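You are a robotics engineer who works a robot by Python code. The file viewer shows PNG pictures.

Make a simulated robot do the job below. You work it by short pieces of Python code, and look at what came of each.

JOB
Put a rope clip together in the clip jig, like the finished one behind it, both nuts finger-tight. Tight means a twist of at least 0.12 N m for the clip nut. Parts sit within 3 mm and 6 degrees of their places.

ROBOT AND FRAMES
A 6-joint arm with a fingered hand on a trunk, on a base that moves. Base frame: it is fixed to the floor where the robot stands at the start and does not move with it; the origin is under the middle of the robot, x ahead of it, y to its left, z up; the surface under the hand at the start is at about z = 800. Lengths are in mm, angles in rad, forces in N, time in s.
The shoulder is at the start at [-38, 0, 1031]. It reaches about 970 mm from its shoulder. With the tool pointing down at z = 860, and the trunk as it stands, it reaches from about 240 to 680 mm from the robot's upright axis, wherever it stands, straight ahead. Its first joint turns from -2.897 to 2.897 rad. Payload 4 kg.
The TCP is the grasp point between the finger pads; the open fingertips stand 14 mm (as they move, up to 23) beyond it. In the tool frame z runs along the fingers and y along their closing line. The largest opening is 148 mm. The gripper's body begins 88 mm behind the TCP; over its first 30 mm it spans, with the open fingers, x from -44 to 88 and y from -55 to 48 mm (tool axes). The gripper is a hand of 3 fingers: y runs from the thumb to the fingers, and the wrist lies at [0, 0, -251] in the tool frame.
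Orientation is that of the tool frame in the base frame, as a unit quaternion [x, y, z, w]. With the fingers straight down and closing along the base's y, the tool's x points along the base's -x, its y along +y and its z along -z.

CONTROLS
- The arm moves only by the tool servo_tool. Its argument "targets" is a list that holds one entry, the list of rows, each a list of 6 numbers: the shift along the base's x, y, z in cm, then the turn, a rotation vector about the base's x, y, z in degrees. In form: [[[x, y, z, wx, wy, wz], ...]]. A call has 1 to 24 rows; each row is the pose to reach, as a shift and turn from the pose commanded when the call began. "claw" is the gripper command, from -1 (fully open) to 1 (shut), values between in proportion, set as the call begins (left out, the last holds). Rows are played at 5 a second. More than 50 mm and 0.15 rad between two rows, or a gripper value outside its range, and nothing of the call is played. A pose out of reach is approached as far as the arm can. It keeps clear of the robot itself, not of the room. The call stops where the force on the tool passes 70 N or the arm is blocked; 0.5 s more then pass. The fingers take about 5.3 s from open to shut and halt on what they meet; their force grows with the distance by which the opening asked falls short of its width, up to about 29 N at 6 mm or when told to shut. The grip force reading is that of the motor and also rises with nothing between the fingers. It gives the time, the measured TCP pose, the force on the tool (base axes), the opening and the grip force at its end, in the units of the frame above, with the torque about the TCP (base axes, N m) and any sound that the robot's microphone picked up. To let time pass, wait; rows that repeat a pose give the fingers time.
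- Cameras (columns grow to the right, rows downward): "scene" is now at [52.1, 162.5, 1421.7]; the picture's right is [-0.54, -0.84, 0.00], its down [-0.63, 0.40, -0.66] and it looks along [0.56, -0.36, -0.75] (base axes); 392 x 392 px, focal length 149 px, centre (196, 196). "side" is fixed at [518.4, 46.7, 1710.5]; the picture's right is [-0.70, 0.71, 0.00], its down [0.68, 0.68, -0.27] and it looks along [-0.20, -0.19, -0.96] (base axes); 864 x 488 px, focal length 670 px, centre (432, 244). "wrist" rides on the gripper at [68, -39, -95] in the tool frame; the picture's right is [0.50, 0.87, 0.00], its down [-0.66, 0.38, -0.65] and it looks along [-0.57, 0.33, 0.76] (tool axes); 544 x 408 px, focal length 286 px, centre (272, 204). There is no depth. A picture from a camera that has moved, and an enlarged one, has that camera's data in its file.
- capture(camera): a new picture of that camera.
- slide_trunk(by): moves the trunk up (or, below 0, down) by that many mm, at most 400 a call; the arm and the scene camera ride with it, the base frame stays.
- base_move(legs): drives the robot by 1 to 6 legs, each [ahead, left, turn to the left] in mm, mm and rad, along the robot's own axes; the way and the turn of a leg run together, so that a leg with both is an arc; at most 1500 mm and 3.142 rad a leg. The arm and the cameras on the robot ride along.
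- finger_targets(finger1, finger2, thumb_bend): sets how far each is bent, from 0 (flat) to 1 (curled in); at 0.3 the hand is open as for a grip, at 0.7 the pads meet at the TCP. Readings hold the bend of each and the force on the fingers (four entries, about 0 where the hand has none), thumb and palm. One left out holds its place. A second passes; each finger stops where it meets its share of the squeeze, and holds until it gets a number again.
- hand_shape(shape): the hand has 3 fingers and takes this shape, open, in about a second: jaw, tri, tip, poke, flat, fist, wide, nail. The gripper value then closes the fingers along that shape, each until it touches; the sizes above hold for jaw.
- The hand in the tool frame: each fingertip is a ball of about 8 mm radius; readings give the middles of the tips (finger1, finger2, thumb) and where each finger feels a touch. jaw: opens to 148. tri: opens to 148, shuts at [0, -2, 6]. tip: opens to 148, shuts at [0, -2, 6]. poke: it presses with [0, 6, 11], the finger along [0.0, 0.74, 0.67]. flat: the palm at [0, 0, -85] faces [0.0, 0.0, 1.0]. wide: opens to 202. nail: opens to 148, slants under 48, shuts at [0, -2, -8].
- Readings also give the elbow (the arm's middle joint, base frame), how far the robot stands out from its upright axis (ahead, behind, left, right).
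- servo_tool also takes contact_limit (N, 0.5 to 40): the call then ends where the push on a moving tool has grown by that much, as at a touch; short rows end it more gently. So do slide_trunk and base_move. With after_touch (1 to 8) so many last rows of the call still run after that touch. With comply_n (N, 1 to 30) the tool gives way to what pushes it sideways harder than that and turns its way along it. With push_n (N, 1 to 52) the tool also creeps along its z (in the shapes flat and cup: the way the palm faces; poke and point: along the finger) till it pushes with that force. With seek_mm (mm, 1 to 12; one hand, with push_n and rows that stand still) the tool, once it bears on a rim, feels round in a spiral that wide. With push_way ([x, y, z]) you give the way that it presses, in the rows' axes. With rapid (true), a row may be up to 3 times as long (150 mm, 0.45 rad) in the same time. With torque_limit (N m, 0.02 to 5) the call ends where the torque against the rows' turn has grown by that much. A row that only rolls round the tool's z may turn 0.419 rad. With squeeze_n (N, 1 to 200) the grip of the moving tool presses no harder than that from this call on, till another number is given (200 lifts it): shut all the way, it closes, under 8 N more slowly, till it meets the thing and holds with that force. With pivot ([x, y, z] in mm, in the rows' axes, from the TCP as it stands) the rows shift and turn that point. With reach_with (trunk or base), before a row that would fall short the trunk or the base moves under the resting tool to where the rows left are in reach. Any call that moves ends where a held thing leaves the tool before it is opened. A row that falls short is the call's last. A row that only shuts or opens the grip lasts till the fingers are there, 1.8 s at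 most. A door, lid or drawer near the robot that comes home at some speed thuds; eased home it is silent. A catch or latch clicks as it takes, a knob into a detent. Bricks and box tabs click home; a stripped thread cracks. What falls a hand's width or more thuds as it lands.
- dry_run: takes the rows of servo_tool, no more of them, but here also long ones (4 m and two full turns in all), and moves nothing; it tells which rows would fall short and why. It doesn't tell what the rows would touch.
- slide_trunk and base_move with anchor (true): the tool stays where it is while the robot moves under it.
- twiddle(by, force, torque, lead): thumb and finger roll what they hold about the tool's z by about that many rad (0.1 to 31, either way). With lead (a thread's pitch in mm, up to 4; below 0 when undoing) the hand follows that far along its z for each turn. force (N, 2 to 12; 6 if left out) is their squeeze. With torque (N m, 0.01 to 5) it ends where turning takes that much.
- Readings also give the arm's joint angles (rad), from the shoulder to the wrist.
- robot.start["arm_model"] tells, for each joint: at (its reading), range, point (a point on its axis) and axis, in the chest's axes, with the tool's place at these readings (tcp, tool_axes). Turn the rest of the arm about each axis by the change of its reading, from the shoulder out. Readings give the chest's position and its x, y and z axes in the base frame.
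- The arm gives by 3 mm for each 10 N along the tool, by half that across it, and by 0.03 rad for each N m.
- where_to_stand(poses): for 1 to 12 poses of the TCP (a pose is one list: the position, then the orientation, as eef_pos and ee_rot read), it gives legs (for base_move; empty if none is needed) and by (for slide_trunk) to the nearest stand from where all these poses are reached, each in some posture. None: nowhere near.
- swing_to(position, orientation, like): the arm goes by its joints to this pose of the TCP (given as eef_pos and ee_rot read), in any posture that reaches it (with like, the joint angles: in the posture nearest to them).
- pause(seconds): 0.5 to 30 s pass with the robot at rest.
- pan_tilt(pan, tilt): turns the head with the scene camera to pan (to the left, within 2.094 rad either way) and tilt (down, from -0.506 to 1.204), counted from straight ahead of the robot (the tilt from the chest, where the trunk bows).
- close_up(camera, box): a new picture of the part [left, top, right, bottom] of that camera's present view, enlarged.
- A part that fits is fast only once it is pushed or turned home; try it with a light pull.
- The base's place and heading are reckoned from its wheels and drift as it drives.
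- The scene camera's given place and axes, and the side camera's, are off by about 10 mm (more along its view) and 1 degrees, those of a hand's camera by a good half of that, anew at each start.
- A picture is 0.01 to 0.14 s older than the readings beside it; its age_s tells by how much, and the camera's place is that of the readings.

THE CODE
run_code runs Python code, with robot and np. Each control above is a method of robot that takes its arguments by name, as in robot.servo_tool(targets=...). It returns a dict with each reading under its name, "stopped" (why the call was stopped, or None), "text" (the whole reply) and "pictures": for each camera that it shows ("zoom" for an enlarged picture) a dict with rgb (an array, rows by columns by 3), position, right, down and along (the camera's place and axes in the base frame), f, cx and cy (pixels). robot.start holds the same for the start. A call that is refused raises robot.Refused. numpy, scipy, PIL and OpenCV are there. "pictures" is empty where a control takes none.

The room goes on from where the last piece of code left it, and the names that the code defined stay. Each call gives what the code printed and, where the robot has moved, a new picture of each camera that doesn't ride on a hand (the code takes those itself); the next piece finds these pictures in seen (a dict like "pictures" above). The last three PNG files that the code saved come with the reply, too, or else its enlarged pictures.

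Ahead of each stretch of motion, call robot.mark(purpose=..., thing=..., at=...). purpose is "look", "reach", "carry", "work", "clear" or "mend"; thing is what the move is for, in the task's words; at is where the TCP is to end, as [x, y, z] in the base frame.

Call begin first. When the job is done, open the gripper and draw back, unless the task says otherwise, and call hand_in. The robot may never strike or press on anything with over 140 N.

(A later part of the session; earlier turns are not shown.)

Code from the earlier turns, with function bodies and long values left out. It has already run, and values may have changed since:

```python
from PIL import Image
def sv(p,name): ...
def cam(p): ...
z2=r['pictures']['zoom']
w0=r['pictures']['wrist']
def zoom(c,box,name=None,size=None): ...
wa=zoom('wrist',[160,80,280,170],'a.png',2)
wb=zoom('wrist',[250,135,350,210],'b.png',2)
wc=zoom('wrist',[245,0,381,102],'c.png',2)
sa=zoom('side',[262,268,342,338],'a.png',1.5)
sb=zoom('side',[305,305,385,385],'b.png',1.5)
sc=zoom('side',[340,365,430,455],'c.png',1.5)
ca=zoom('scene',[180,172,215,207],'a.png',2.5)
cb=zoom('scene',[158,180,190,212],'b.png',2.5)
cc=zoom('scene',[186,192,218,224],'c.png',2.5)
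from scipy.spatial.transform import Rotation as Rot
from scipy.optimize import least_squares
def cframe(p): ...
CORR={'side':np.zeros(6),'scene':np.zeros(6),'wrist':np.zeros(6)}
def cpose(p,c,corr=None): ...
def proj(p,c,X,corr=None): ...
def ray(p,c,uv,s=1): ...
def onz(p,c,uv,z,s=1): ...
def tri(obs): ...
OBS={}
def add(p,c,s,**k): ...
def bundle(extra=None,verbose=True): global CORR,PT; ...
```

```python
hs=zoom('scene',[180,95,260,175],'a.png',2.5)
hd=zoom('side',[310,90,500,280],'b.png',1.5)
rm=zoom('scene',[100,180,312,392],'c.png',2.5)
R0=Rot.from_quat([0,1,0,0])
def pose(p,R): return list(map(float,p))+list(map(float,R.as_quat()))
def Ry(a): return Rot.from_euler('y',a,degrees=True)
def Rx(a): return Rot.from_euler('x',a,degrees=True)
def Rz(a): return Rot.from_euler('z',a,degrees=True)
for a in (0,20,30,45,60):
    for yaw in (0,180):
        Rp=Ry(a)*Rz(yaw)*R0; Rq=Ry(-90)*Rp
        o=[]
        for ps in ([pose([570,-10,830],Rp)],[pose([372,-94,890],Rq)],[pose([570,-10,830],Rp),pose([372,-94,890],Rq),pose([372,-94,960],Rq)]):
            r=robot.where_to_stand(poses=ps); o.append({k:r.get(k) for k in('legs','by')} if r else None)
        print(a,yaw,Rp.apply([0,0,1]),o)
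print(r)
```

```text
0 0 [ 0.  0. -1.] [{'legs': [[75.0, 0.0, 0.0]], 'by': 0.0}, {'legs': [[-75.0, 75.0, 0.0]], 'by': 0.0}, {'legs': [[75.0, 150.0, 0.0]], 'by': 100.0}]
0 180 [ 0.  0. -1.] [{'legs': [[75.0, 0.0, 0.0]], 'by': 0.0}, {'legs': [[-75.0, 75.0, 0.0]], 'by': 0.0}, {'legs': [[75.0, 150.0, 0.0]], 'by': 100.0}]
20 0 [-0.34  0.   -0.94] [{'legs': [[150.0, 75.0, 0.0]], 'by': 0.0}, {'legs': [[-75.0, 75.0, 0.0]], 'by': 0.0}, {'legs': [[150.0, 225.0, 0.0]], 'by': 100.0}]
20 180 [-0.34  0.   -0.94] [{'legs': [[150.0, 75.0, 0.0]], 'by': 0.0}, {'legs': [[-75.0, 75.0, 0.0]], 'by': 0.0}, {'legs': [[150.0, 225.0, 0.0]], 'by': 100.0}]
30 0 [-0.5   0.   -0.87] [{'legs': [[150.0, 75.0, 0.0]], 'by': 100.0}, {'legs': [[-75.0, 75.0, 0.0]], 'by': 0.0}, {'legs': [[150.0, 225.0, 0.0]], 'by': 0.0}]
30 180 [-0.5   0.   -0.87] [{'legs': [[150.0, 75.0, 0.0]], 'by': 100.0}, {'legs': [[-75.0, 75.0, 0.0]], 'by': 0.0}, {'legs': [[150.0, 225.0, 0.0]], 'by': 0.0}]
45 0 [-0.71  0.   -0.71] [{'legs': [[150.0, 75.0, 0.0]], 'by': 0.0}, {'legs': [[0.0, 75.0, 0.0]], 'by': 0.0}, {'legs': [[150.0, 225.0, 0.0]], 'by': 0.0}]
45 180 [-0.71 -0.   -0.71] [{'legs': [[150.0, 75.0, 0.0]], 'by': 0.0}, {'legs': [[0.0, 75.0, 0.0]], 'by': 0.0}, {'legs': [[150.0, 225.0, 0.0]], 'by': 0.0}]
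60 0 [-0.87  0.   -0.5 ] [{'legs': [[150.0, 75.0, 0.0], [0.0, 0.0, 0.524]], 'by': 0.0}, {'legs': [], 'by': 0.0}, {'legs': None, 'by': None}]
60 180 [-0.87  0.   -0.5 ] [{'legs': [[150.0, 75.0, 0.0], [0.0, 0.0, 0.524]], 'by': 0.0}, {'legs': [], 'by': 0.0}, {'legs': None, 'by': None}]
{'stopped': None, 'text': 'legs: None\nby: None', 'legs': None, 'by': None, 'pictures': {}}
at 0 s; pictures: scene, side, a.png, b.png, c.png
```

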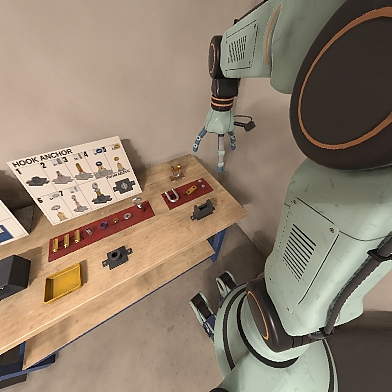

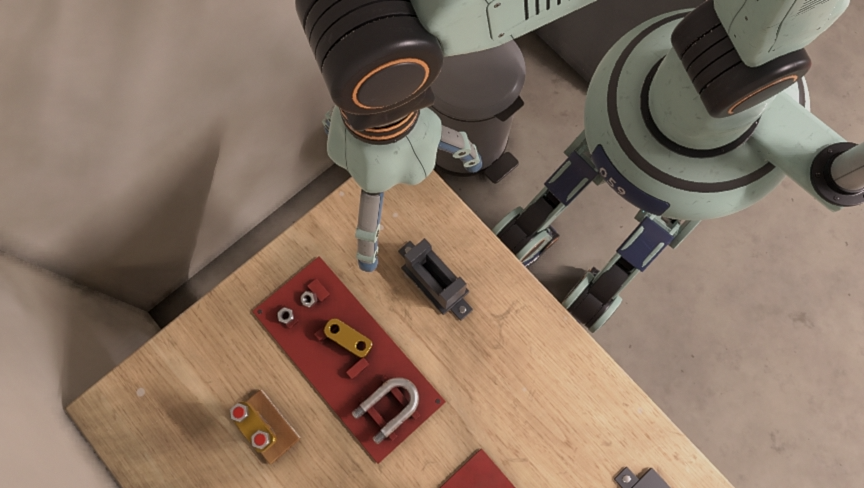

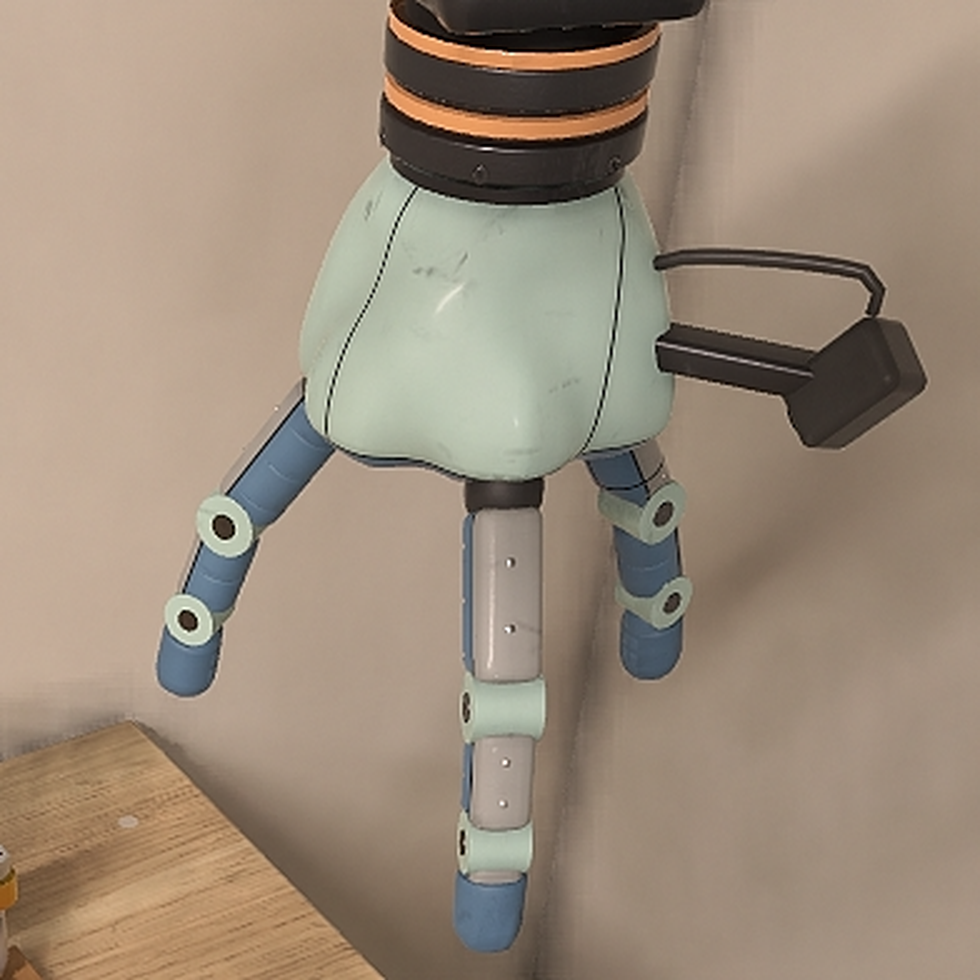

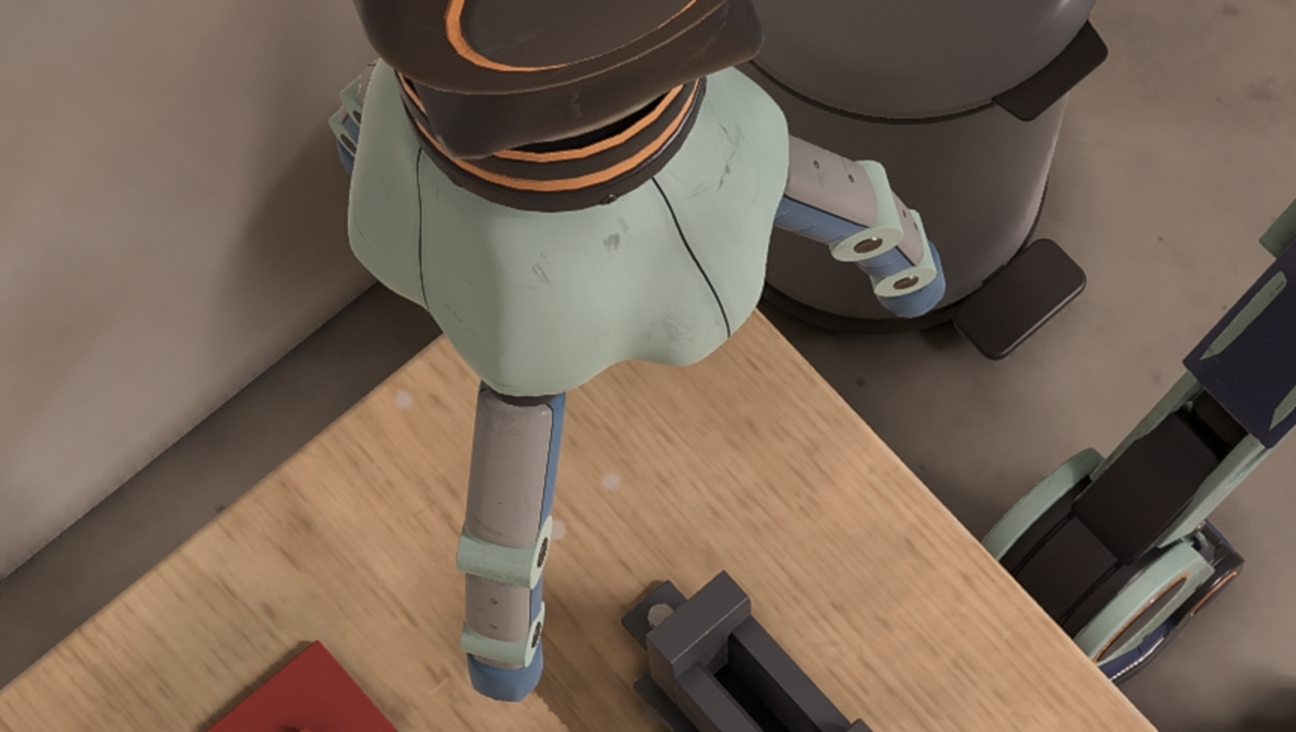

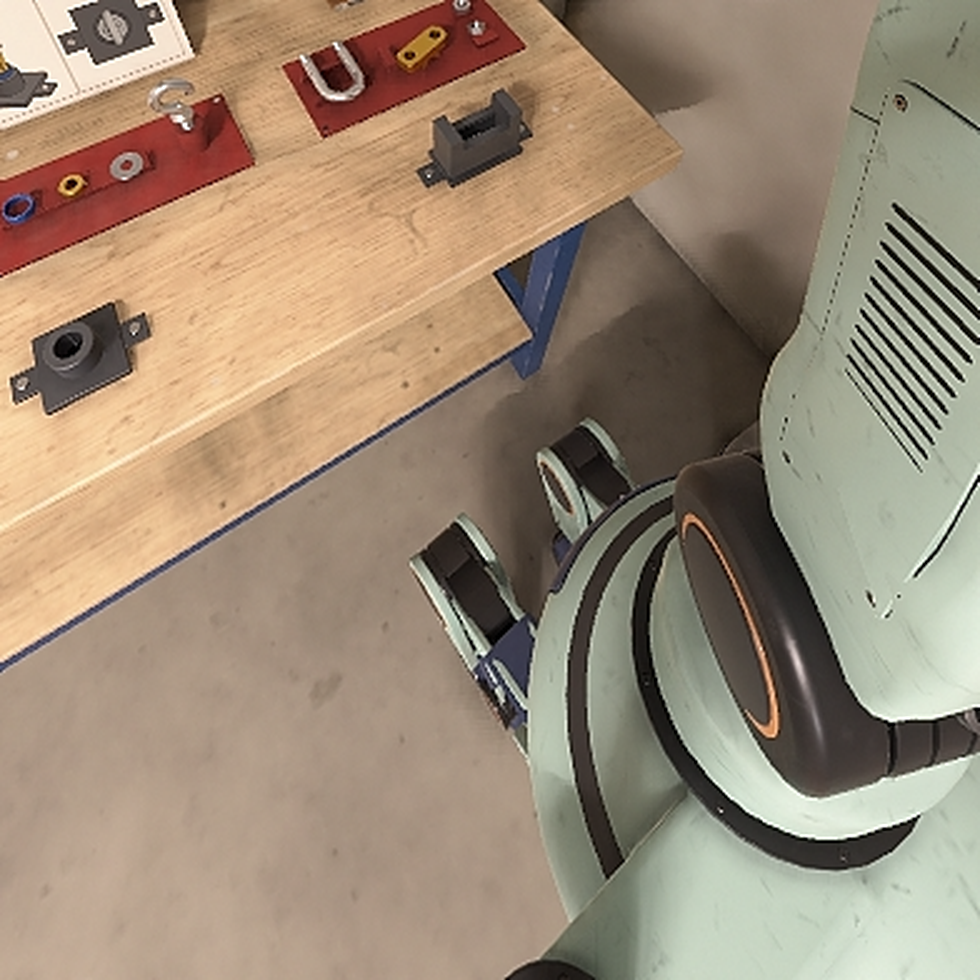

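```python
w1=zoom('wrist',[0,50,136,152]); w2=zoom('wrist',[408,50,544,152]); w3=zoom('wrist',[204,260,340,362])
Image.fromarray(np.hstack([w1['rgb'],w3['rgb'],w2['rgb']])).save('a.png')
st=robot.start
tips0=np.array(st['eef_pos'])+R0.apply(st['fingertips'])
print(tips0)
for p,c,s in((hs,'scene',2.5),(hd,'side',1.5),(w1,'wrist',1),(w3,'wrist',1),(w2,'wrist',1)): print(c,(proj(p,c,tips0)*s).tolist())
sp=st['pictures']['side']
for uv in [(435,172),(738,487),(67,408),(350,180),(120,487)]: print('table',onz(sp,'side',uv,809))
AM=st['arm_model']
def fk(q,chest=None):
    cp,ca_=chest or CH
    R=np.eye(3);t=np.zeros(3);pts=[]
    for i in range(7):
        p=np.array(AM['point'][i]); pts.append(R@p+t)
        if i==2: continue
        a=np.array(AM['axis'][i]);a/=np.linalg.norm(a)
        Ri=Rot.from_rotvec(a*(q[i]-AM['at'][i])).as_matrix()
        t=t+R@(p-Ri@p);R=R@Ri
    C=np.array(ca_).T
    return cp+C@(R@np.array(AM['tcp'])+t), C@R@np.array(AM['tool_axes']).T,[cp+C@p for p in pts]
CH=(np.array(st['chest position']),st['chest axes'])
print(fk(st['joint angles']))
rng=np.array(AM['range']); idx=[0,1,3,4,5,6]
def ik(p,R,q0,chest=None):
    def full(x): q=np.zeros(7);q[idx]=x;return q
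    def res(x):
        t,M,_=fk(full(x),chest); return np.r_[t-p,200*(Rot.from_matrix(M)*R.inv()).as_rotvec()]
    S=least_squares(res,np.array(q0)[idx]); q=full(S.x)
    return q,np.linalg.norm(S.fun),np.min(np.minimum(q-rng[:,0],rng[:,1]-q)[idx])
```

```text
[[ 311.7 -105.  1110.4]
 [ 453.9 -104.7 1110.5]
 [ 382.  -227.2 1111. ]]
scene [[491.91956793152883, 930.4370180211606], [187.80814499585748, 673.2689219254161], [658.2138753601668, 658.25314503598]]
side [[914.0994193033531, 278.33141768955124], [503.9853052532063, 665.7597243039172], [378.641509191981, 141.69319482479023]]
wrist [[1924.2859529348184, 152.1090588636065], [1085.914893709133, 961.7224786689692], [254.96427814666777, 146.6735831705671]]
wrist [[1108.2859529348184, -687.8909411363935], [269.9148937091328, 121.72247866896925], [-561.0357218533322, -693.3264168294329]]
wrist [[292.2859529348183, 152.1090588636065], [-546.0851062908672, 961.7224786689692], [-1377.0357218533322, 146.6735831705671]]
table [ 259.37 -207.8   809.  ]
table [288.78 369.15 809.  ]
table [ 835.66 -313.33  809.  ]
table [ 354.99 -285.34  809.  ]
table [ 846.77 -186.56  809.  ]
(array([ 381.44, -145.68, 1116.06]), array([[-1.,  0., -0.],
       [ 0.,  1.,  0.],
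       [ 0.,  0., -1.]]), [array([-69.47,  -0.2 , 866.24]), array([ -38.42,   -0.2 , 1030.84]), array([ -18.82,    0.27, 1141.43]), array([  61.43,  -13.07, 1393.41]), array([ 169.07,  -55.73, 1410.3 ]), array([ 381.72, -145.93, 1366.72]), array([ 381.67, -145.86, 1296.8 ])])
at 0 s; pictures: a.png
```

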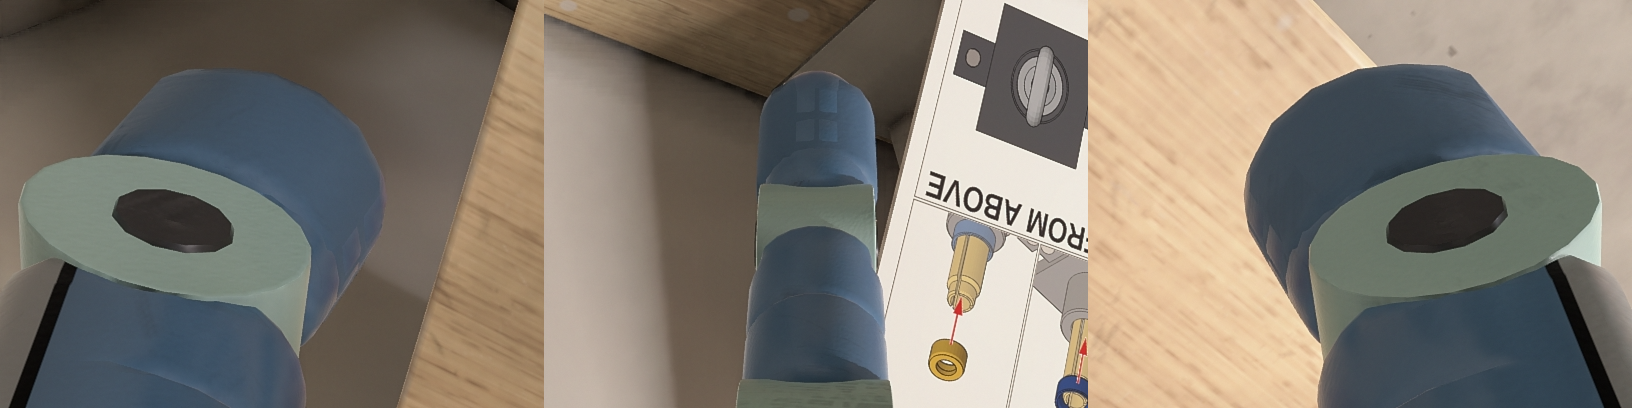

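```python
FT=[(hs,'scene',2.5,(487,918),tips0[0]),(hs,'scene',2.5,(186,668),tips0[1]),(hs,'scene',2.5,(651,652),tips0[2]),(hd,'side',1.5,(506,666),tips0[1]),(hd,'side',1.5,(911,284),tips0[0]),
    (w1,'wrist',1,(246,190),tips0[2]),(w3,'wrist',1,(272,127),tips0[1]),(w2,'wrist',1,(294,186),tips0[0])]
def extra(P,corr):
    o=[]
    for p,c,s,uv,X in FT:
        d=np.linalg.norm(X-np.array(p['position']))
        o+=list((proj(p,c,X,corr)[0]-np.array(uv)/s)*d/p['f']/0.9)
    return o
add(sc,'side',1.5,u00=(468,246),u10=(426,279),u01=(745,578),u11=(707,612),v00=(654,80),v10=(614,114),v01=(933,407),v11=(895,442),thA=(468,354),thB=(638,559))
add(wb,'wrist',2,u00=(245,412),u10=(213,456),u01=(602,611),u11=(567,646),v00=(397,224),v10=(362,269),v01=(764,440),v11=(729,478),thA=(276,532),thB=(495,647))
add(cb,'scene',2.5,u11=(208,503),u01=(224,526),v11=(297,650),v01=(316,680),v10=(668,490),v00=(688,519))
add(z2,'side',1,w00=(416,124),w10=(321,200))
add(wc,'wrist',2,w01=(795,497),w11=(637,703))
add(cc,'scene',2.5,w01=(440,629),w00=(741,484),w10=(619,331))
bundle(extra)
```

```text
side [-6.13 -5.22 -8.02] [-0.47  0.29 -0.46]
scene [ 4.47  9.55 -1.35] [-0.73  0.56  0.75]
wrist [ 0.83 -0.21  2.13] [ 0.01 -0.23 -0.12]
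mB [ 579.61 -239.69  807.6 ] [0.04, 0.04]
sB [ 572.55 -231.61  809.07] [0.32, 0.21, 0.12]
r00 [ 486.87 -209.36  816.2 ] [0.15, 0.18, 0.25]
r01 [ 488.77 -180.46  815.8 ] [0.29, 0.18, 0.13]
r11 [ 503.87 -181.29  816.16] [0.16, 0.2, 0.16]
r10 [ 502.14 -210.53  816.28] [0.37, 0.32, 0.66]
n1 [ 550.77 -198.67  825.9 ] [0.12, 0.25, 0.14]
n2 [ 514.69 -194.94  821.31] [0.13, 0.13]
h1 [ 516.6  -137.    835.66] [0.23, 0.11, 0.24]
h2 [507.24 -96.7  832.64] [0.14, 0.12, 0.13]
a00 [ 350.98 -134.12  869.99] [0.15, 0.06, 0.16]
a01 [ 351.65 -121.15  870.04] [0.22, 0.05, 0.18]
a11 [ 386.68 -123.16  870.04] [0.14, 0.17, 0.24]
a10 [ 386.03 -136.3   870.03] [0.05, 0.05, 0.08]
b00 [355.   -64.89 870.02] [0.51, 0.57, 0.6]
b01 [356.   -52.17 870.01] [0.16, 0.02, 0.15]
b11 [390.97 -54.04 869.99] [0.06, 0.15, 0.12]
b10 [390.39 -66.86 870.02] [0.48, 0.42, 0.15]
js1 [ 367.68 -150.68  810.99] [0.01, 0.01]
js2 [374.37 -37.73 811.18] [0.08, 0.08]
t01 [363.23 -27.93 807.42] [0.05, 0.05]
t11 [385.78 -28.98 807.41] [0.26, 0.26]
p01 [349.41 -48.83 810.26] [0.11, 0.11, 0.06]
p11 [397.23 -51.42 810.23] [0.19, 0.19]
p10 [ 392.86 -139.12  810.21] [0.14, 0.14]
t00 [ 355.64 -158.96  807.41] [0.52, 0.44, 0.16]
t10 [ 378.53 -160.49  807.41] [0.1, 0.1]
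p00 [ 343.96 -136.41  810.21] [0.27, 0.27]
mD [478.07  32.61 807.57] [0.13, 0.08, 0.06]
sD [485.2   24.89 809.08] [0.05, 0.16, 0.15]
mC [595.92  26.14 807.59] [0.08, 0.08]
q01 [516.14 -73.12 821.78] [0.13, 0.07, 0.09]
q11 [545.   -74.83 822.17] [0.02, 0.17, 0.19]
q10 [544.37 -85.83 822.1 ] [0.29, 0.3, 0.23]
q00 [515.68 -83.8  821.63] [0.34, 0.34]
u00 [549.58 -49.82 819.6 ] [0.03, 0.03]
u10 [557.84 -50.64 821.56] [0.02, 0.02]
u01 [554.05  18.56 819.42] [0.09, 0.17, 0.1]
u11 [562.15  17.97 817.95] [0.4, 1.2, 0.89]
v00 [509.99 -47.63 820.81] [0.23, 0.38, 0.3]
v10 [518.43 -48.21 820.57] [0.07, 0.24, 0.3]
v01 [514.34  20.88 819.98] [0.13, 0.19, 0.17]
v11 [522.53  20.49 819.64] [0.08, 0.21, 0.17]
thA [561.1  -37.16 827.87] [0.4, 0.4]
thB [563.83   4.47 826.93] [0.39, 0.39]
w00 [ 352.33 -119.87  850.16] [0.65, 0.65]
w10 [ 386.32 -122.37  850.39] [0.03, 0.03]
w01 [355.01 -66.5  851.22] [0.04, 0.04]
at 0 s; pictures: none, as the robot has not moved
```

```python
q0=st['joint angles']; P0=np.array(st['eef_pos'])
def row(p,R,pf=None,Rf=None):
    pf=P0 if pf is None else pf; Rf=Rf or R0
    return list(map(float,np.r_[(np.array(p)-pf)/10,np.degrees((R*Rf.inv()).as_rotvec())]))
for a in (0,10,20,30):
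  for yaw in (0,179):
    Rp=Rz(-3.3)*Ry(a)*Rz(yaw)*R0; Rq=Rz(-3.3)*Ry(a-90)*Rz(yaw)*R0
    g=np.array([0,-29,9.])
    pp=np.array([563,-16,827])-Rp.apply(g); pq=np.array([371,-94,880])-Rq.apply(g)
    qa,e,m=ik(pp,Rp,q0); qb,e2,m2=ik(pq,Rq,[0.5,0.3,0,2.3,0.5,-1.2,qa[6]]); qc,e3,m3=ik(pq+[0,0,70],Rq,qb)
    print(a,yaw,qa,round(e,1),round(m,2),'|',qb,round(e2,1),round(m2,2),'|',qc,round(m3,2))
    if yaw==0:
        print(robot.dry_run(targets=[[row(pp+[0,0,60],Rp),row(pp,Rp),row(pp+[0,0,100],Rp),row(pq+[0,0,70],Rq),row(pq,Rq)]])['text'])
print('knee',tri([(rm,'scene',2.5,(440,545)),(sp,'side',1,(582,315))]),tri([(rm,'scene',2.5,(565,440)),(sp,'side',1,(507,243))]))
print('disc',tri([(rm,'scene',2.5,(600,515)),(sp,'side',1,(622,195))]))
```

```text
0 0 [-0.02  0.64  0.    1.37 -0.01  0.95 -1.49] 0.0 1.06 | [ 0.27  0.91  0.    2.74 -0.27 -2.25 -1.69] 0.0 -0.24 | [ 0.29  0.59  0.    2.86 -0.26 -2.06 -1.64] -0.29
would fall short: row 4, 5 (row 4: the arm can't take that pose from this posture; short by 126.0 mm and 0.908 rad; no clear posture reaches the last pose from here; it does with the base -71.0 mm ahead and 71.0 to the left; it does with the tool turned by [0.0, 0.0, 0.524] rad about the base axes; with reach_with the robot looks for a place from which the rows are in reach)
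fingertips at the last pose, as now bent (base frame): [[372.0, -24.0, 808.0], [372.0, -24.0, 950.0], [364.0, -147.0, 879.0]]
0 179 [ 0.08  0.63  0.    1.38  0.02  0.94 -4.72] 0.0 -1.72 | [ 0.55  0.88  0.    2.69 -0.58 -2.12 -4.92] 0.0 -1.91 | [ 0.59  0.58  0.    2.8  -0.57 -1.96 -4.81] -1.81
10 0 [-0.02  0.77  0.    1.12  0.01  1.24 -1.5 ] 0.0 0.77 | [ 0.28  0.71  0.    2.81 -0.24 -1.95 -1.65] 0.0 -0.25 | [ 0.3   0.33  0.    2.89 -0.25 -1.66 -1.58] -0.33
would fall short: row 4, 5 (row 4: joint 3 at its end (1 is at the shoulder); short by 69.0 mm and 0.506 rad; no clear posture reaches the last pose from here; it does with the base -100.0 mm ahead and 0.0 to the left; with reach_with the robot looks for a place from which the rows are in reach)
fingertips at the last pose, as now bent (base frame): [[359.0, -23.0, 810.0], [384.0, -24.0, 950.0], [364.0, -147.0, 880.0]]
10 179 [ 0.08  0.76  0.    1.14  0.01  1.23 -4.72] 0.0 -1.72 | [ 0.57  0.69  0.    2.75 -0.53 -1.84 -4.84] 0.0 -1.83 | [ 0.6   0.35  0.    2.83 -0.55 -1.61 -4.7 ] -1.7
20 0 [-0.01  0.94  0.    0.8   0.02  1.56 -1.51] 0.0 0.45 | [ 0.28  0.47  0.    2.84 -0.22 -1.57 -1.6 ] 0.0 -0.27 | [ 0.3   0.07  0.    2.87 -0.26 -1.22 -1.51] -0.3
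would fall short: row 4, 5 (row 4: the arm can't take that pose from this posture; short by 83.0 mm and 0.593 rad; no clear posture reaches the last pose from here; it does with the base 0.0 mm ahead and 200.0 to the left; with reach_with the robot looks for a place from which the rows are in reach)
fingertips at the last pose, as now bent (base frame): [[347.0, -22.0, 814.0], [396.0, -25.0, 947.0], [365.0, -147.0, 880.0]]
20 179 [ 0.07  0.93  0.    0.82  0.01  1.55 -4.71] 0.0 -1.71 | [ 0.56  0.47  0.    2.78 -0.5  -1.5  -4.74] 0.0 -1.73 | [ 0.6   0.12  0.    2.81 -0.57 -1.22 -4.57] -1.56
30 0 [-0.01  1.25  0.    0.21  0.03  1.99 -1.5 ] 6.1 0.01 | [ 0.27  0.24  0.    2.81 -0.23 -1.15 -1.54] 0.0 -0.25 | [ 0.29 -0.11  0.    2.8  -0.32 -0.79 -1.41] -0.23
would fall short: row 1, 2, 3, 4, 5 (row 1: joint 5 at its end (1 is at the shoulder); short by 15.0 mm and 0.035 rad; no clear posture reaches the last pose from here; it does with the base -71.0 mm ahead and 71.0 to the left; it does with the tool turned by [0.035, 0.524, 0.0] rad about the base axes; with reach_with the robot looks for a place from which the rows are in reach)
fingertips at the last pose, as now bent (base frame): [[337.0, -22.0, 819.0], [407.0, -26.0, 942.0], [365.0, -147.0, 881.0]]
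30 179 [ 0.07  1.25  0.    0.21  0.01  2.   -4.71] 4.8 -1.71 | [ 0.54  0.26  0.    2.76 -0.51 -1.13 -4.62] 0.0 -1.62 | [ 0.57 -0.05  0.    2.74 -0.67 -0.86 -4.39] -1.39
knee (array([143.01, 103.85, 381.33]), [0.07, 0.07]) (array([ 145.84, -101.82,  396.46]), [3.04, 3.04])
disc (array([ 53.45,   2.66, 730.44]), [3.41, 3.41])
at 0 s; pictures: scene, side
```

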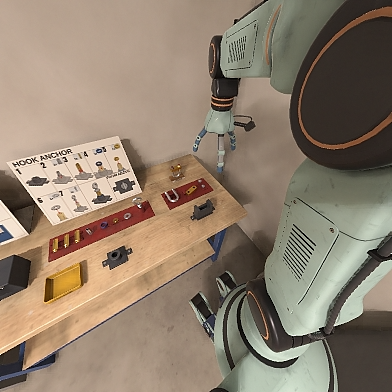

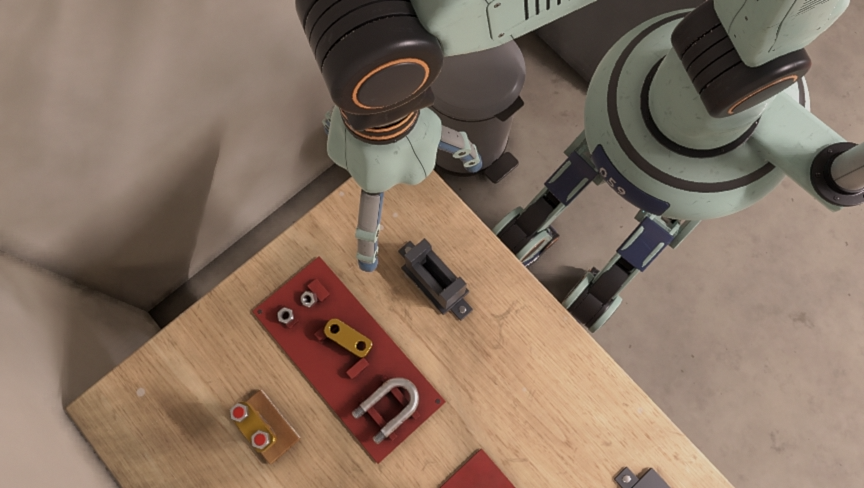

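```python
import cv2
def hexv(c,R,af,h=0):
    a=np.radians(np.arange(6)*60.); r=af/np.sqrt(3)
    return c+R.apply(np.c_[r*np.cos(a),r*np.sin(a),np.full(6,-h)])
def fitnut(obs,c0,af=None,r0=(0,0,0)):
    best=None
    for y0 in (0,20,40):
        def res(x):
            V=hexv(x[:3],Rot.from_rotvec(x[3:6]),af or x[6]);o=[(x[6]-21)*.01]
            for p,c,s,uvs in obs:
                P=proj(p,c,V);k=np.linalg.norm(np.array(c0)-p['position'])/p['f']
                for uv in uvs:
                    d=P-np.array(uv)/s;o+=list(d[np.argmin((d**2).sum(1))]*k)
            return o
        S=least_squares(res,np.r_[c0,(Rot.from_rotvec(r0)*Rz(y0)).as_rotvec(),21])
        if best is None or S.cost<best.cost: best=S
    x=best.x;R=Rot.from_rotvec(x[3:6])
    print('top',x[:3],'axis',np.round(R.apply([0,0,1]),3).tolist(),'vertex dir',np.degrees(np.arctan2(*R.apply([1,0,0])[1::-1])),'af',x[6],'rms',np.sqrt(np.mean(best.fun**2)))
    return x[:3],R
N1obs=[(sa,'side',1.5,[(463,415),(540,440),(552,521),(487,578),(407,551),(394,469)]),(wa,'wrist',2,[(177,430),(245,432),(285,486),(260,539),(192,537),(150,482)])]
N2obs=[(sa,'side',1.5,[(690,245),(762,270),(779,351),(727,407),(654,381),(637,300)]),(wa,'wrist',2,[(275,247),(345,257),(391,311),(367,348),(300,337),(258,286)])]
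n1c,n1R=fitnut(N1obs,PT['n1']); n2c,n2R=fitnut(N2obs,PT['n2'])
def umodel(L=82,w=21,r=6):
    # frame: origin between the leg tips, x along the legs (toward tips), y across
    s=L-w-r; a=np.linspace(-90,90,19)*np.pi/180
    return np.r_[np.c_[np.linspace(0,-s,12),np.full(12,-w),np.zeros(12)],np.c_[-s-w*np.cos(a),w*np.sin(a),0*a],np.c_[np.linspace(-s,0,12),np.full(12,w),np.zeros(12)]]
def draw(p,c,s,polys,name=None,im=None,col=(0,255,0)):
    if im is None: im=cv2.resize(p['rgb'],None,fx=s,fy=s,interpolation=cv2.INTER_CUBIC)
    for P in polys:
        uv=(proj(p,c,P)*s-0.5)*16
        cv2.polylines(im,[uv.astype(np.int32)],False,col,1,cv2.LINE_AA,4)
    if name: Image.fromarray(im).save(name)
    return im
def circ(c,R,r): a=np.linspace(0,2*np.pi,37); return c+R.apply(np.c_[r*np.cos(a),r*np.sin(a),0*a])
def usil(p,c,o,R,L=82):
    C=o+R.apply(umodel(L)); keep=np.r_[True,np.linalg.norm(np.diff(C,axis=0),axis=1)>1e-6]; C=C[keep]
    T=np.gradient(C,axis=0); n=np.cross(T,C-cpose(p,c)[1]); n/=np.linalg.norm(n,axis=1)[:,None]
    return [C+6*n,C-6*n,circ(C[0],R*Ry(90),4.8),circ(C[-1],R*Ry(90),4.8)]
uo=np.array([575.3,-17.1,826.3]); uR=Rz(-3.6)
draw(wb,'wrist',2,usil(wb,'wrist',uo,uR),'a.png'); draw(sc,'side',1.5,usil(sc,'side',uo,uR),'b.png')
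def nutp(c,R,af=21,h=10):
    T=hexv(c,R,af);B=hexv(c,R,af,h); return [np.r_[T,T[:1]],np.r_[B,B[:1]]]+[np.array([t,b]) for t,b in zip(T,B)]
_=draw(wa,'wrist',2,nutp(n1c,n1R,19)+nutp(n2c,n2R,19),'c.png')
```

```text
top [ 550.78 -198.6   825.61] axis [-0.048, 0.025, 0.999] vertex dir -3.1609654699403786 af 18.599757134416762 rms 0.18013265980958565
top [ 514.66 -194.94  821.47] axis [0.396, -0.002, 0.918] vertex dir -4.291568214211904 af 18.600314538941472 rms 0.17437448365851368
at 0 s; pictures: a.png, b.png, c.png
```

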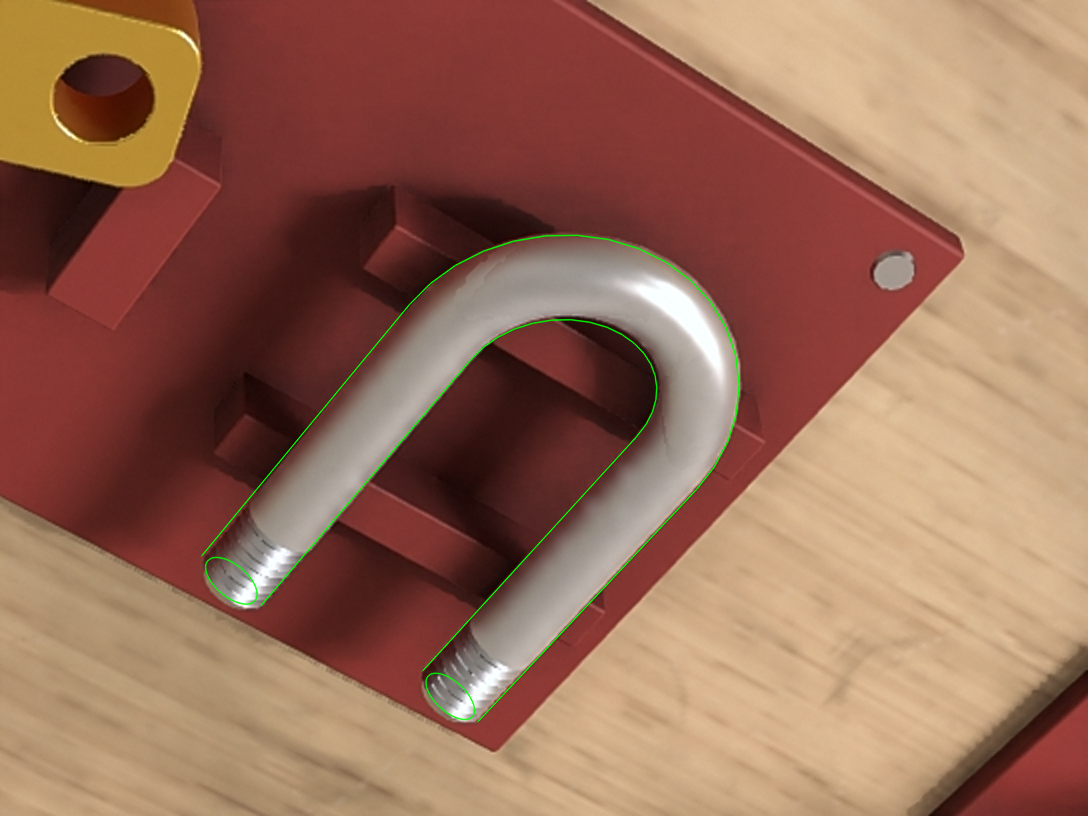

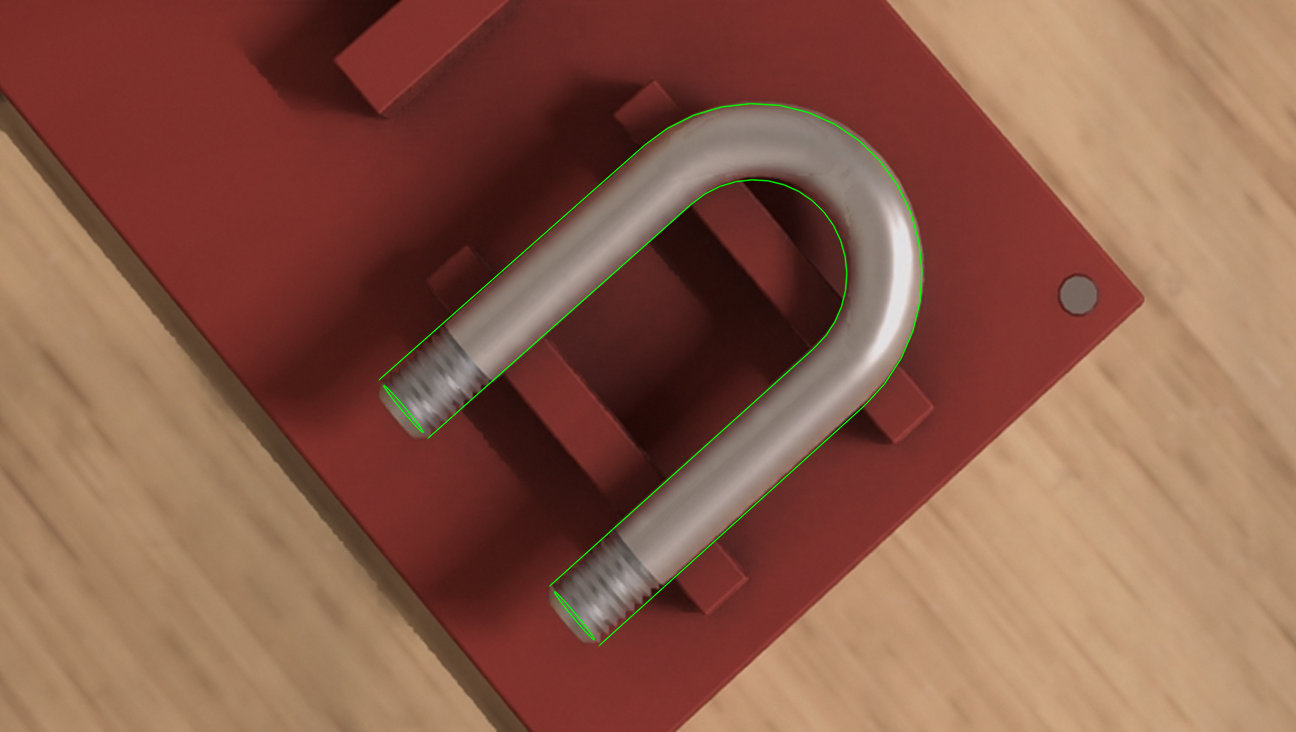

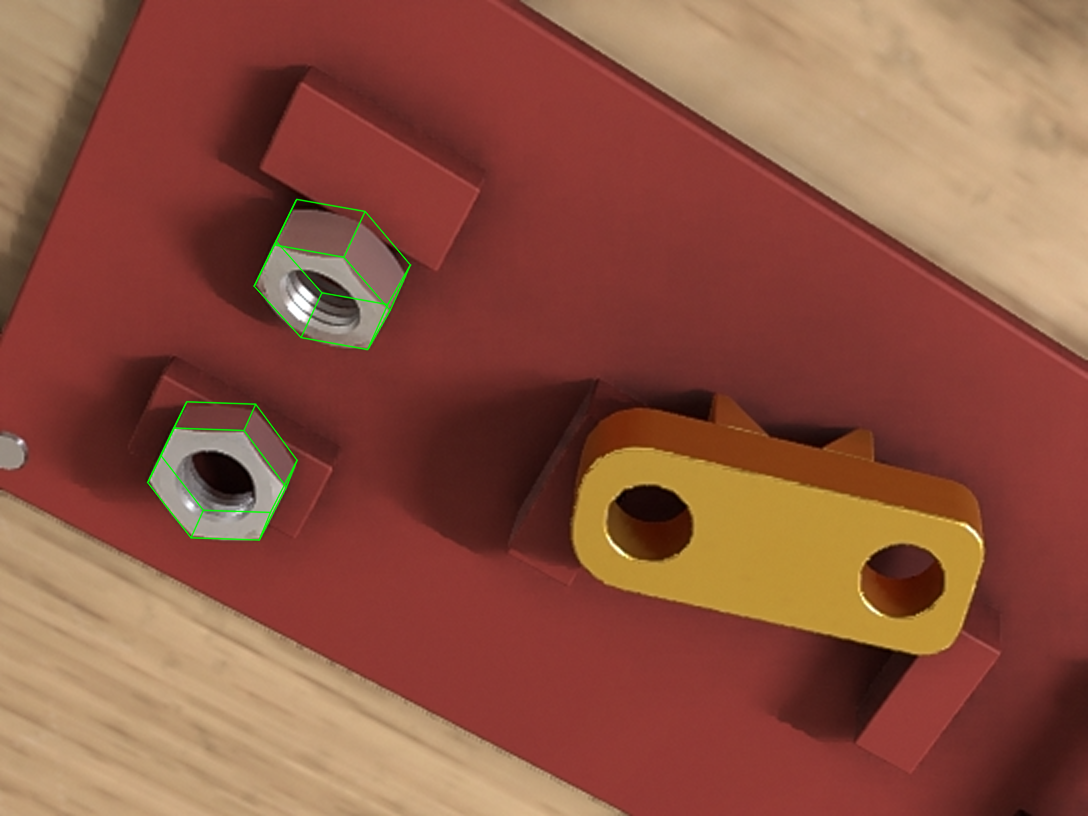

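```python
uo=np.array([576.2,-17.1,826.0])
def chest_at(bx,by,th=0):
    R=Rz(th); return (R.apply(CH[0])+[bx,by,0], R.apply(np.array(CH[1])))
def poses_for(a):
    Rp=Rz(-3.5)*Ry(a)*Rz(180)*R0; Rq=Rz(-3.3)*Ry(a-90)*Rz(180)*R0; g=np.array([0,-29,9.])
    pp=np.array([563,-16,827])-Rp.apply(g); pq=np.array([371,-94,880])-Rq.apply(g)
    return [(pp+[0,0,50],Rp),(pp,Rp),(pq+[0,0,80],Rq),(pq,Rq),(pq+[-30,0,50],Rq),(np.array([512,-117,840.]),Rz(90)*R0),(np.array([551,-199,880.]),Rz(90)*R0),(np.array([525,-195,860.]),Ry(15)*Rz(90)*R0),(np.array([371,-94,890.]),Rz(90)*R0)]
for a in (15,20):
  for b in [(0,200,0),(0,250,0),(30,250,0),(60,250,0),(60,300,0),(90,300,0),(-40,150,0),(-60,100,0)]:
    ch=chest_at(*b); ms=[];qs=[]
    for i,(p,R) in enumerate(poses_for(a)):
        q,e,m=ik(p,R,[1,0.5,0,2.3,-1,-1.2,1.2] if i in(2,3,4) else [0.4,0.7,0,1.2,0,1.1,0.8],ch); ms.append(m if e<0.5 else -9);qs.append(q)
    print(a,b,np.array(ms),qs[1],qs[3])
print('sign',onz(w0,'wrist',(307,241),803),tri([(w0,'wrist',1,(307,241)),(st['pictures']['scene'],'scene',1,(142,192))]),tri([(w0,'wrist',1,(288,325)),(st['pictures']['scene'],'scene',1,(130,162))]))
```

```text
15 (0, 200, 0) [ 0.29  0.41  0.21  0.24  0.17  0.45  0.42 -9.    0.6 ] [ 0.37  1.06  0.    0.56 -0.01  1.6   1.26] [ 1.07  0.63  0.    2.33 -1.03 -1.4   1.74]
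15 (0, 250, 0) [-9.   -9.    0.35  0.38  0.32  0.51 -9.   -9.    0.68] [ 0.43  1.23  0.    0.21 -0.02  1.75  1.19] [ 1.13  0.68  0.    2.18 -1.11 -1.36  1.83]
15 (30, 250, 0) [ 0.37  0.48  0.32  0.35  0.29  0.55  0.18 -9.    0.73] [ 0.45  1.01  0.    0.67 -0.02  1.53  1.18] [ 1.2   0.68  0.    2.22 -1.17 -1.4   1.81]
15 (60, 250, 0) [ 0.51  0.61  0.29  0.32  0.27  0.59  0.61 -9.    0.74] [ 0.47  0.89  0.    0.93 -0.02  1.4   1.16] [ 1.27  0.68  0.    2.25 -1.24 -1.42  1.78]
15 (60, 300, 0) [ 0.4   0.51  0.45  0.48  0.43  0.64 -9.   -9.    0.85] [ 0.54  1.    0.    0.71 -0.02  1.5   1.1 ] [ 1.3   0.73  0.    2.09 -1.29 -1.4   1.89]
15 (90, 300, 0) [ 0.53  0.63  0.43  0.46  0.42  0.69  0.53 -9.    0.81] [ 0.56  0.89  0.    0.95 -0.03  1.38  1.08] [ 1.37  0.74  0.    2.11 -1.35 -1.43  1.87]
15 (-40, 150, 0) [-9.   -9.    0.14  0.17  0.09  0.33 -9.   -9.    0.46] [ 0.28  1.22  0.    0.21 -0.01  1.76  1.35] [ 0.89  0.59  0.    2.39 -0.85 -1.39  1.7 ]
15 (-60, 100, 0) [-9.   -9.    0.07  0.1   0.01  0.24  0.31 -9.    0.33] [0.21 1.22 0.   0.21 0.   1.74 1.42] [ 0.74  0.56  0.    2.46 -0.69 -1.4   1.66]
20 (0, 200, 0) [-9.   -9.    0.22  0.24  0.18  0.45  0.42 -9.    0.6 ] [ 0.36  1.24  0.    0.21 -0.04  1.83  1.26] [ 1.06  0.57  0.    2.33 -1.05 -1.28  1.8 ]
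20 (0, 250, 0) [-9.   -9.    0.36  0.38  0.33  0.51 -9.   -9.    0.68] [ 0.42  1.24  0.    0.21 -0.05  1.78  1.2 ] [ 1.12  0.62  0.    2.19 -1.14 -1.25  1.89]
20 (30, 250, 0) [-9.    0.17  0.33  0.34  0.3   0.55  0.18 -9.    0.73] [ 0.44  1.24  0.    0.21 -0.05  1.84  1.18] [ 1.19  0.62  0.    2.22 -1.2  -1.29  1.86]
20 (60, 250, 0) [ 0.35  0.45  0.3   0.31  0.27  0.59  0.61 -9.    0.74] [ 0.46  0.98  0.    0.76 -0.05  1.56  1.18] [ 1.26  0.62  0.    2.25 -1.26 -1.32  1.84]
20 (60, 300, 0) [-9.    0.28  0.46  0.47  0.43  0.64 -9.   -9.    0.85] [ 0.52  1.15  0.    0.41 -0.06  1.72  1.1 ] [ 1.3   0.68  0.    2.1  -1.32 -1.3   1.94]
20 (90, 300, 0) [ 0.38  0.48  0.43  0.45  0.42  0.69  0.53 -9.    0.81] [ 0.54  0.98  0.    0.79 -0.07  1.53  1.09] [ 1.37  0.68  0.    2.12 -1.38 -1.33  1.92]
20 (-40, 150, 0) [-9.   -9.    0.16  0.17  0.1   0.33 -9.   -9.    0.46] [ 0.28  1.23  0.    0.21 -0.03  1.78  1.35] [ 0.88  0.52  0.    2.39 -0.87 -1.26  1.76]
20 (-60, 100, 0) [-9.   -9.    0.08  0.1   0.02  0.24  0.31 -9.    0.33] [ 0.2   1.22  0.    0.21 -0.01  1.77  1.42] [ 0.73  0.49  0.    2.46 -0.71 -1.26  1.71]
sign [673.52 106.01 803.  ] (array([673.52, 105.97, 803.12]), [0.08, 0.08]) (array([747.24,  98.08, 956.07]), [0.33, 0.33])
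at 0 s; pictures: none, as the robot has not moved
```

```python
for a in (15,20):
  for b in [(90,210,0),(100,200,0),(100,220,0),(110,220,0)]:
    ch=chest_at(*b); ms=[];qs=[]
    for i,(p,R) in enumerate(poses_for(a)+[(np.array([520,-195,835.]),Ry(23)*Rz(90)*R0)]):
        q,e,m=ik(p,R,[1,0.5,0,2.3,-1,-1.2,1.2] if i in(2,3,4) else [0.4,0.7,0,1.2,0,1.1,0.8],ch); ms.append(m if e<0.5 else -9);qs.append(q)
    print(a,b,np.array(ms),qs[1],qs[3])
print(robot.where_to_stand(poses=[pose(p,R) for p,R in poses_for(15)[:5]])['text'])
print('shelf corner', [onz(rm,'scene',(532,342),z,2.5) for z in (150,200,250,300)], 'leg foot',onz(rm,'scene',(528,378),0,2.5))
print('shelf edge', [onz(rm,'scene',(200,545),z,2.5) for z in (150,200,250,300)])
# path of the quarter turn from the new stand
ch=chest_at(100,215); PS=poses_for(15)
from scipy.spatial.transform import Slerp
q=ik(*PS[0],[0.4,0.7,0,1.2,0,1.1,0.8],ch)[0]
sl=Slerp([0,1],Rot.concatenate([PS[0][1],PS[2][1]]))
for t in np.linspace(0,1,15):
    p=PS[0][0]*(1-t)+PS[2][0]*t+[0,0,60*np.sin(np.pi*t)]
    q,e,m=ik(p,sl(t),q,ch); print(q,round(m,2),fk(q,ch)[2][5])
```

```text
15 (90, 210, 0) [0.66 0.75 0.14 0.18 0.13 0.58 0.62 0.52 0.57 0.46] [ 0.43  0.74  0.    1.22 -0.02  1.25  1.2 ] [ 1.32  0.66  0.    2.39 -1.27 -1.47  1.66]
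15 (100, 200, 0) [0.69 0.79 0.11 0.14 0.1  0.58 0.62 0.51 0.52 0.47] [ 0.43  0.71  0.    1.29 -0.02  1.22  1.21] [ 1.34  0.66  0.    2.43 -1.29 -1.48  1.63]
15 (100, 220, 0) [0.67 0.77 0.17 0.2  0.16 0.61 0.64 0.54 0.57 0.47] [ 0.46  0.73  0.    1.25 -0.02  1.24  1.18] [ 1.36  0.68  0.    2.37 -1.31 -1.47  1.68]
15 (110, 220, 0) [0.7  0.8  0.16 0.19 0.16 0.63 0.66 0.54 0.54 0.5 ] [ 0.46  0.71  0.    1.3  -0.02  1.21  1.18] [ 1.38  0.68  0.    2.37 -1.34 -1.47  1.67]
20 (90, 210, 0) [0.53 0.62 0.15 0.17 0.13 0.58 0.62 0.52 0.57 0.46] [ 0.42  0.81  0.    1.1  -0.05  1.39  1.22] [ 1.31  0.59  0.    2.4  -1.28 -1.36  1.73]
20 (100, 200, 0) [0.57 0.66 0.11 0.13 0.1  0.58 0.62 0.51 0.52 0.47] [ 0.41  0.77  0.    1.18 -0.05  1.35  1.23] [ 1.33  0.59  0.    2.44 -1.3  -1.38  1.69]
20 (100, 220, 0) [0.55 0.64 0.17 0.19 0.16 0.61 0.64 0.54 0.57 0.47] [ 0.44  0.8   0.    1.13 -0.05  1.37  1.2 ] [ 1.35  0.61  0.    2.38 -1.32 -1.37  1.74]
20 (110, 220, 0) [0.58 0.67 0.17 0.18 0.16 0.63 0.66 0.54 0.54 0.5 ] [ 0.45  0.77  0.    1.19 -0.05  1.34  1.2 ] [ 1.38  0.61  0.    2.38 -1.35 -1.37  1.73]
legs: [[150.0, 150.0, 0.0]]
by: 100.0
shelf corner [array([ 329.15, -216.57,  150.  ]), array([ 317.85, -201.58,  200.  ]), array([ 306.55, -186.59,  250.  ]), array([ 295.25, -171.6 ,  300.  ])] leg foot [ 312.33 -211.55    0.  ]
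shelf edge [array([367.57, 396.06, 150.  ]), array([354.75, 386.86, 200.  ]), array([341.93, 377.66, 250.  ]), array([329.11, 368.46, 300.  ])]
[ 0.46  0.66  0.    1.23 -0.02  1.33  1.18] 0.68 [ 628.24  -49.04 1127.83]
[0.5  0.54 0.   1.39 0.03 1.18 1.12] 0.82 [ 586.28  -52.93 1152.39]
[0.55 0.43 0.   1.53 0.09 1.06 1.05] 0.95 [ 543.85  -56.79 1173.16]
[0.6  0.33 0.   1.66 0.18 0.94 0.94] 0.91 [ 501.3   -60.65 1189.48]
[0.66 0.24 0.   1.77 0.29 0.84 0.81] 0.79 [ 458.99  -64.52 1200.78]
[0.73 0.17 0.   1.88 0.45 0.76 0.63] 0.69 [ 417.27  -68.44 1206.63]
[0.8  0.11 0.   1.97 0.64 0.71 0.41] 0.59 [ 376.47  -72.41 1206.75]
[0.88 0.07 0.   2.06 0.87 0.69 0.14] 0.5 [ 336.94  -76.47 1201.06]
[ 0.97  0.05  0.    2.15  1.11  0.71 -0.13] 0.42 [ 298.97  -80.63 1189.63]
[ 1.05  0.05  0.    2.22  1.32  0.77 -0.39] 0.34 [ 262.88  -84.9  1172.73]
[ 1.13  0.08  0.    2.29  1.5   0.87 -0.63] 0.27 [ 228.93  -89.31 1150.82]
[ 1.21  0.13  0.    2.35  1.62  1.   -0.82] 0.22 [ 197.35  -93.86 1124.49]
[ 1.28  0.21  0.    2.39  1.7   1.14 -0.99] 0.18 [ 168.38  -98.57 1094.51]
[ 1.34  0.31  0.    2.41  1.75  1.28 -1.14] 0.16 [ 142.19 -103.45 1061.76]
[ 1.4   0.42  0.    2.41  1.77  1.43 -1.26] 0.15 [ 118.93 -108.5  1027.18]
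at 0 s; pictures: scene, side
```

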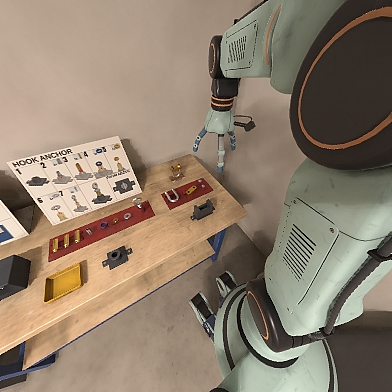

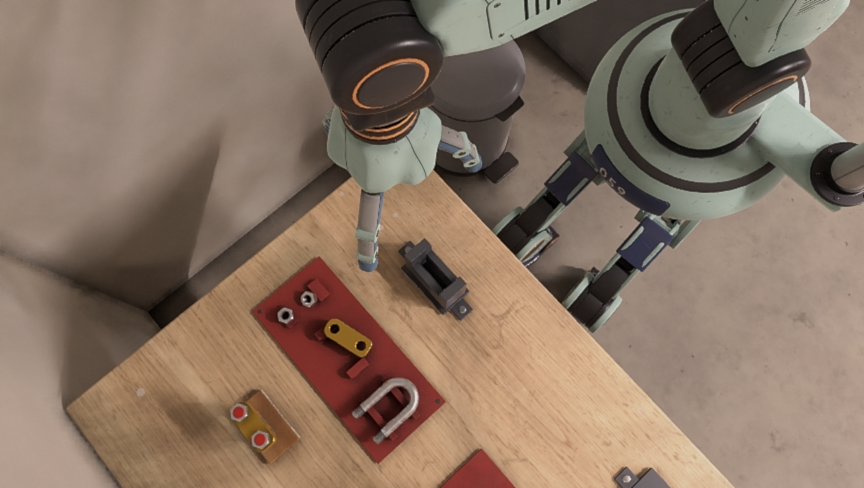

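```python
KEYS=['clock','eef_pos','ee_rot','ft_force','torque','gripper_width','grip_force','bend','finger forces','fingertips','joint angles']
def show(r,full=False):
    global last
    last=r
    if full: print(r['text']); return
    print('stopped:',r['stopped'],'|',' '.join(f"{k}={r.get(k)}" for k in KEYS))
    ex={k:v for k,v in r.items() if k not in robot.start and k not in KEYS}
    if ex: print('   ',ex)
robot.mark(purpose='reach',thing='U-bolt of the rope clip',at=[467,74,1117])
r=robot.base_move(legs=[[85,220,0]]); show(r,True)
print(r['pictures'].keys())
wv=robot.capture(camera='wrist')['pictures']['wrist']; sv(wv,'a.png'); print(cam(wv))
for k,p in r['pictures'].items(): print(k,cam(p))
```

```text
clock: 2.9
eef_pos: [466.7, 72.9, 1116.4]
ee_rot: [0.002, 1.0, -0.001, 0.0]
ft_force: [0.4, 0.0, 0.8]
torque: [-0.01, -0.02, -0.01]
gripper_width: 148.0
grip_force: 0.0
shape: jaw
bend: [0.3, 0.3, 0.3]
finger forces: [0.1, 0.0, 0.0, 0.0, 0.1, 0.0]
fingertips: [[70.6, 40.9, 6.3], [-71.6, 41.2, 6.2], [0.3, -81.3, 5.7]]
joint angles: [0.394, -0.012, 0.0, 1.597, 0.073, 1.386, -1.972]
elbow: [148.3, 205.7, 1391.1]
trunk travel left (down, up): [-181.0, 136.0]
robot x, y, heading: [84.5, 219.8, -0.005]
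stands out: [465.0, 312.0, 359.0, 260.0]
chest position: [16.7, 219.9, 1035.4]
chest axes: [[0.9826, -0.0026, -0.1855], [0.0027, 1.0, -0.0002], [0.1855, -0.0003, 0.9826]]
head pan, tilt: [-0.569, 0.846]
dict_keys([])
{'position': [399.5, 33.9, 1210.0], 'right': [-0.4973, 0.8676, -0.0004], 'down': [0.6562, 0.3765, 0.654], 'along': [0.5675, 0.325, -0.7565], 'f': 286.1, 'cx': 272.0, 'cy': 204.0, 'age_s': 0.025, 'rgb': (408, 544, 3)}
at 3 s; pictures: scene, side, a.png
```

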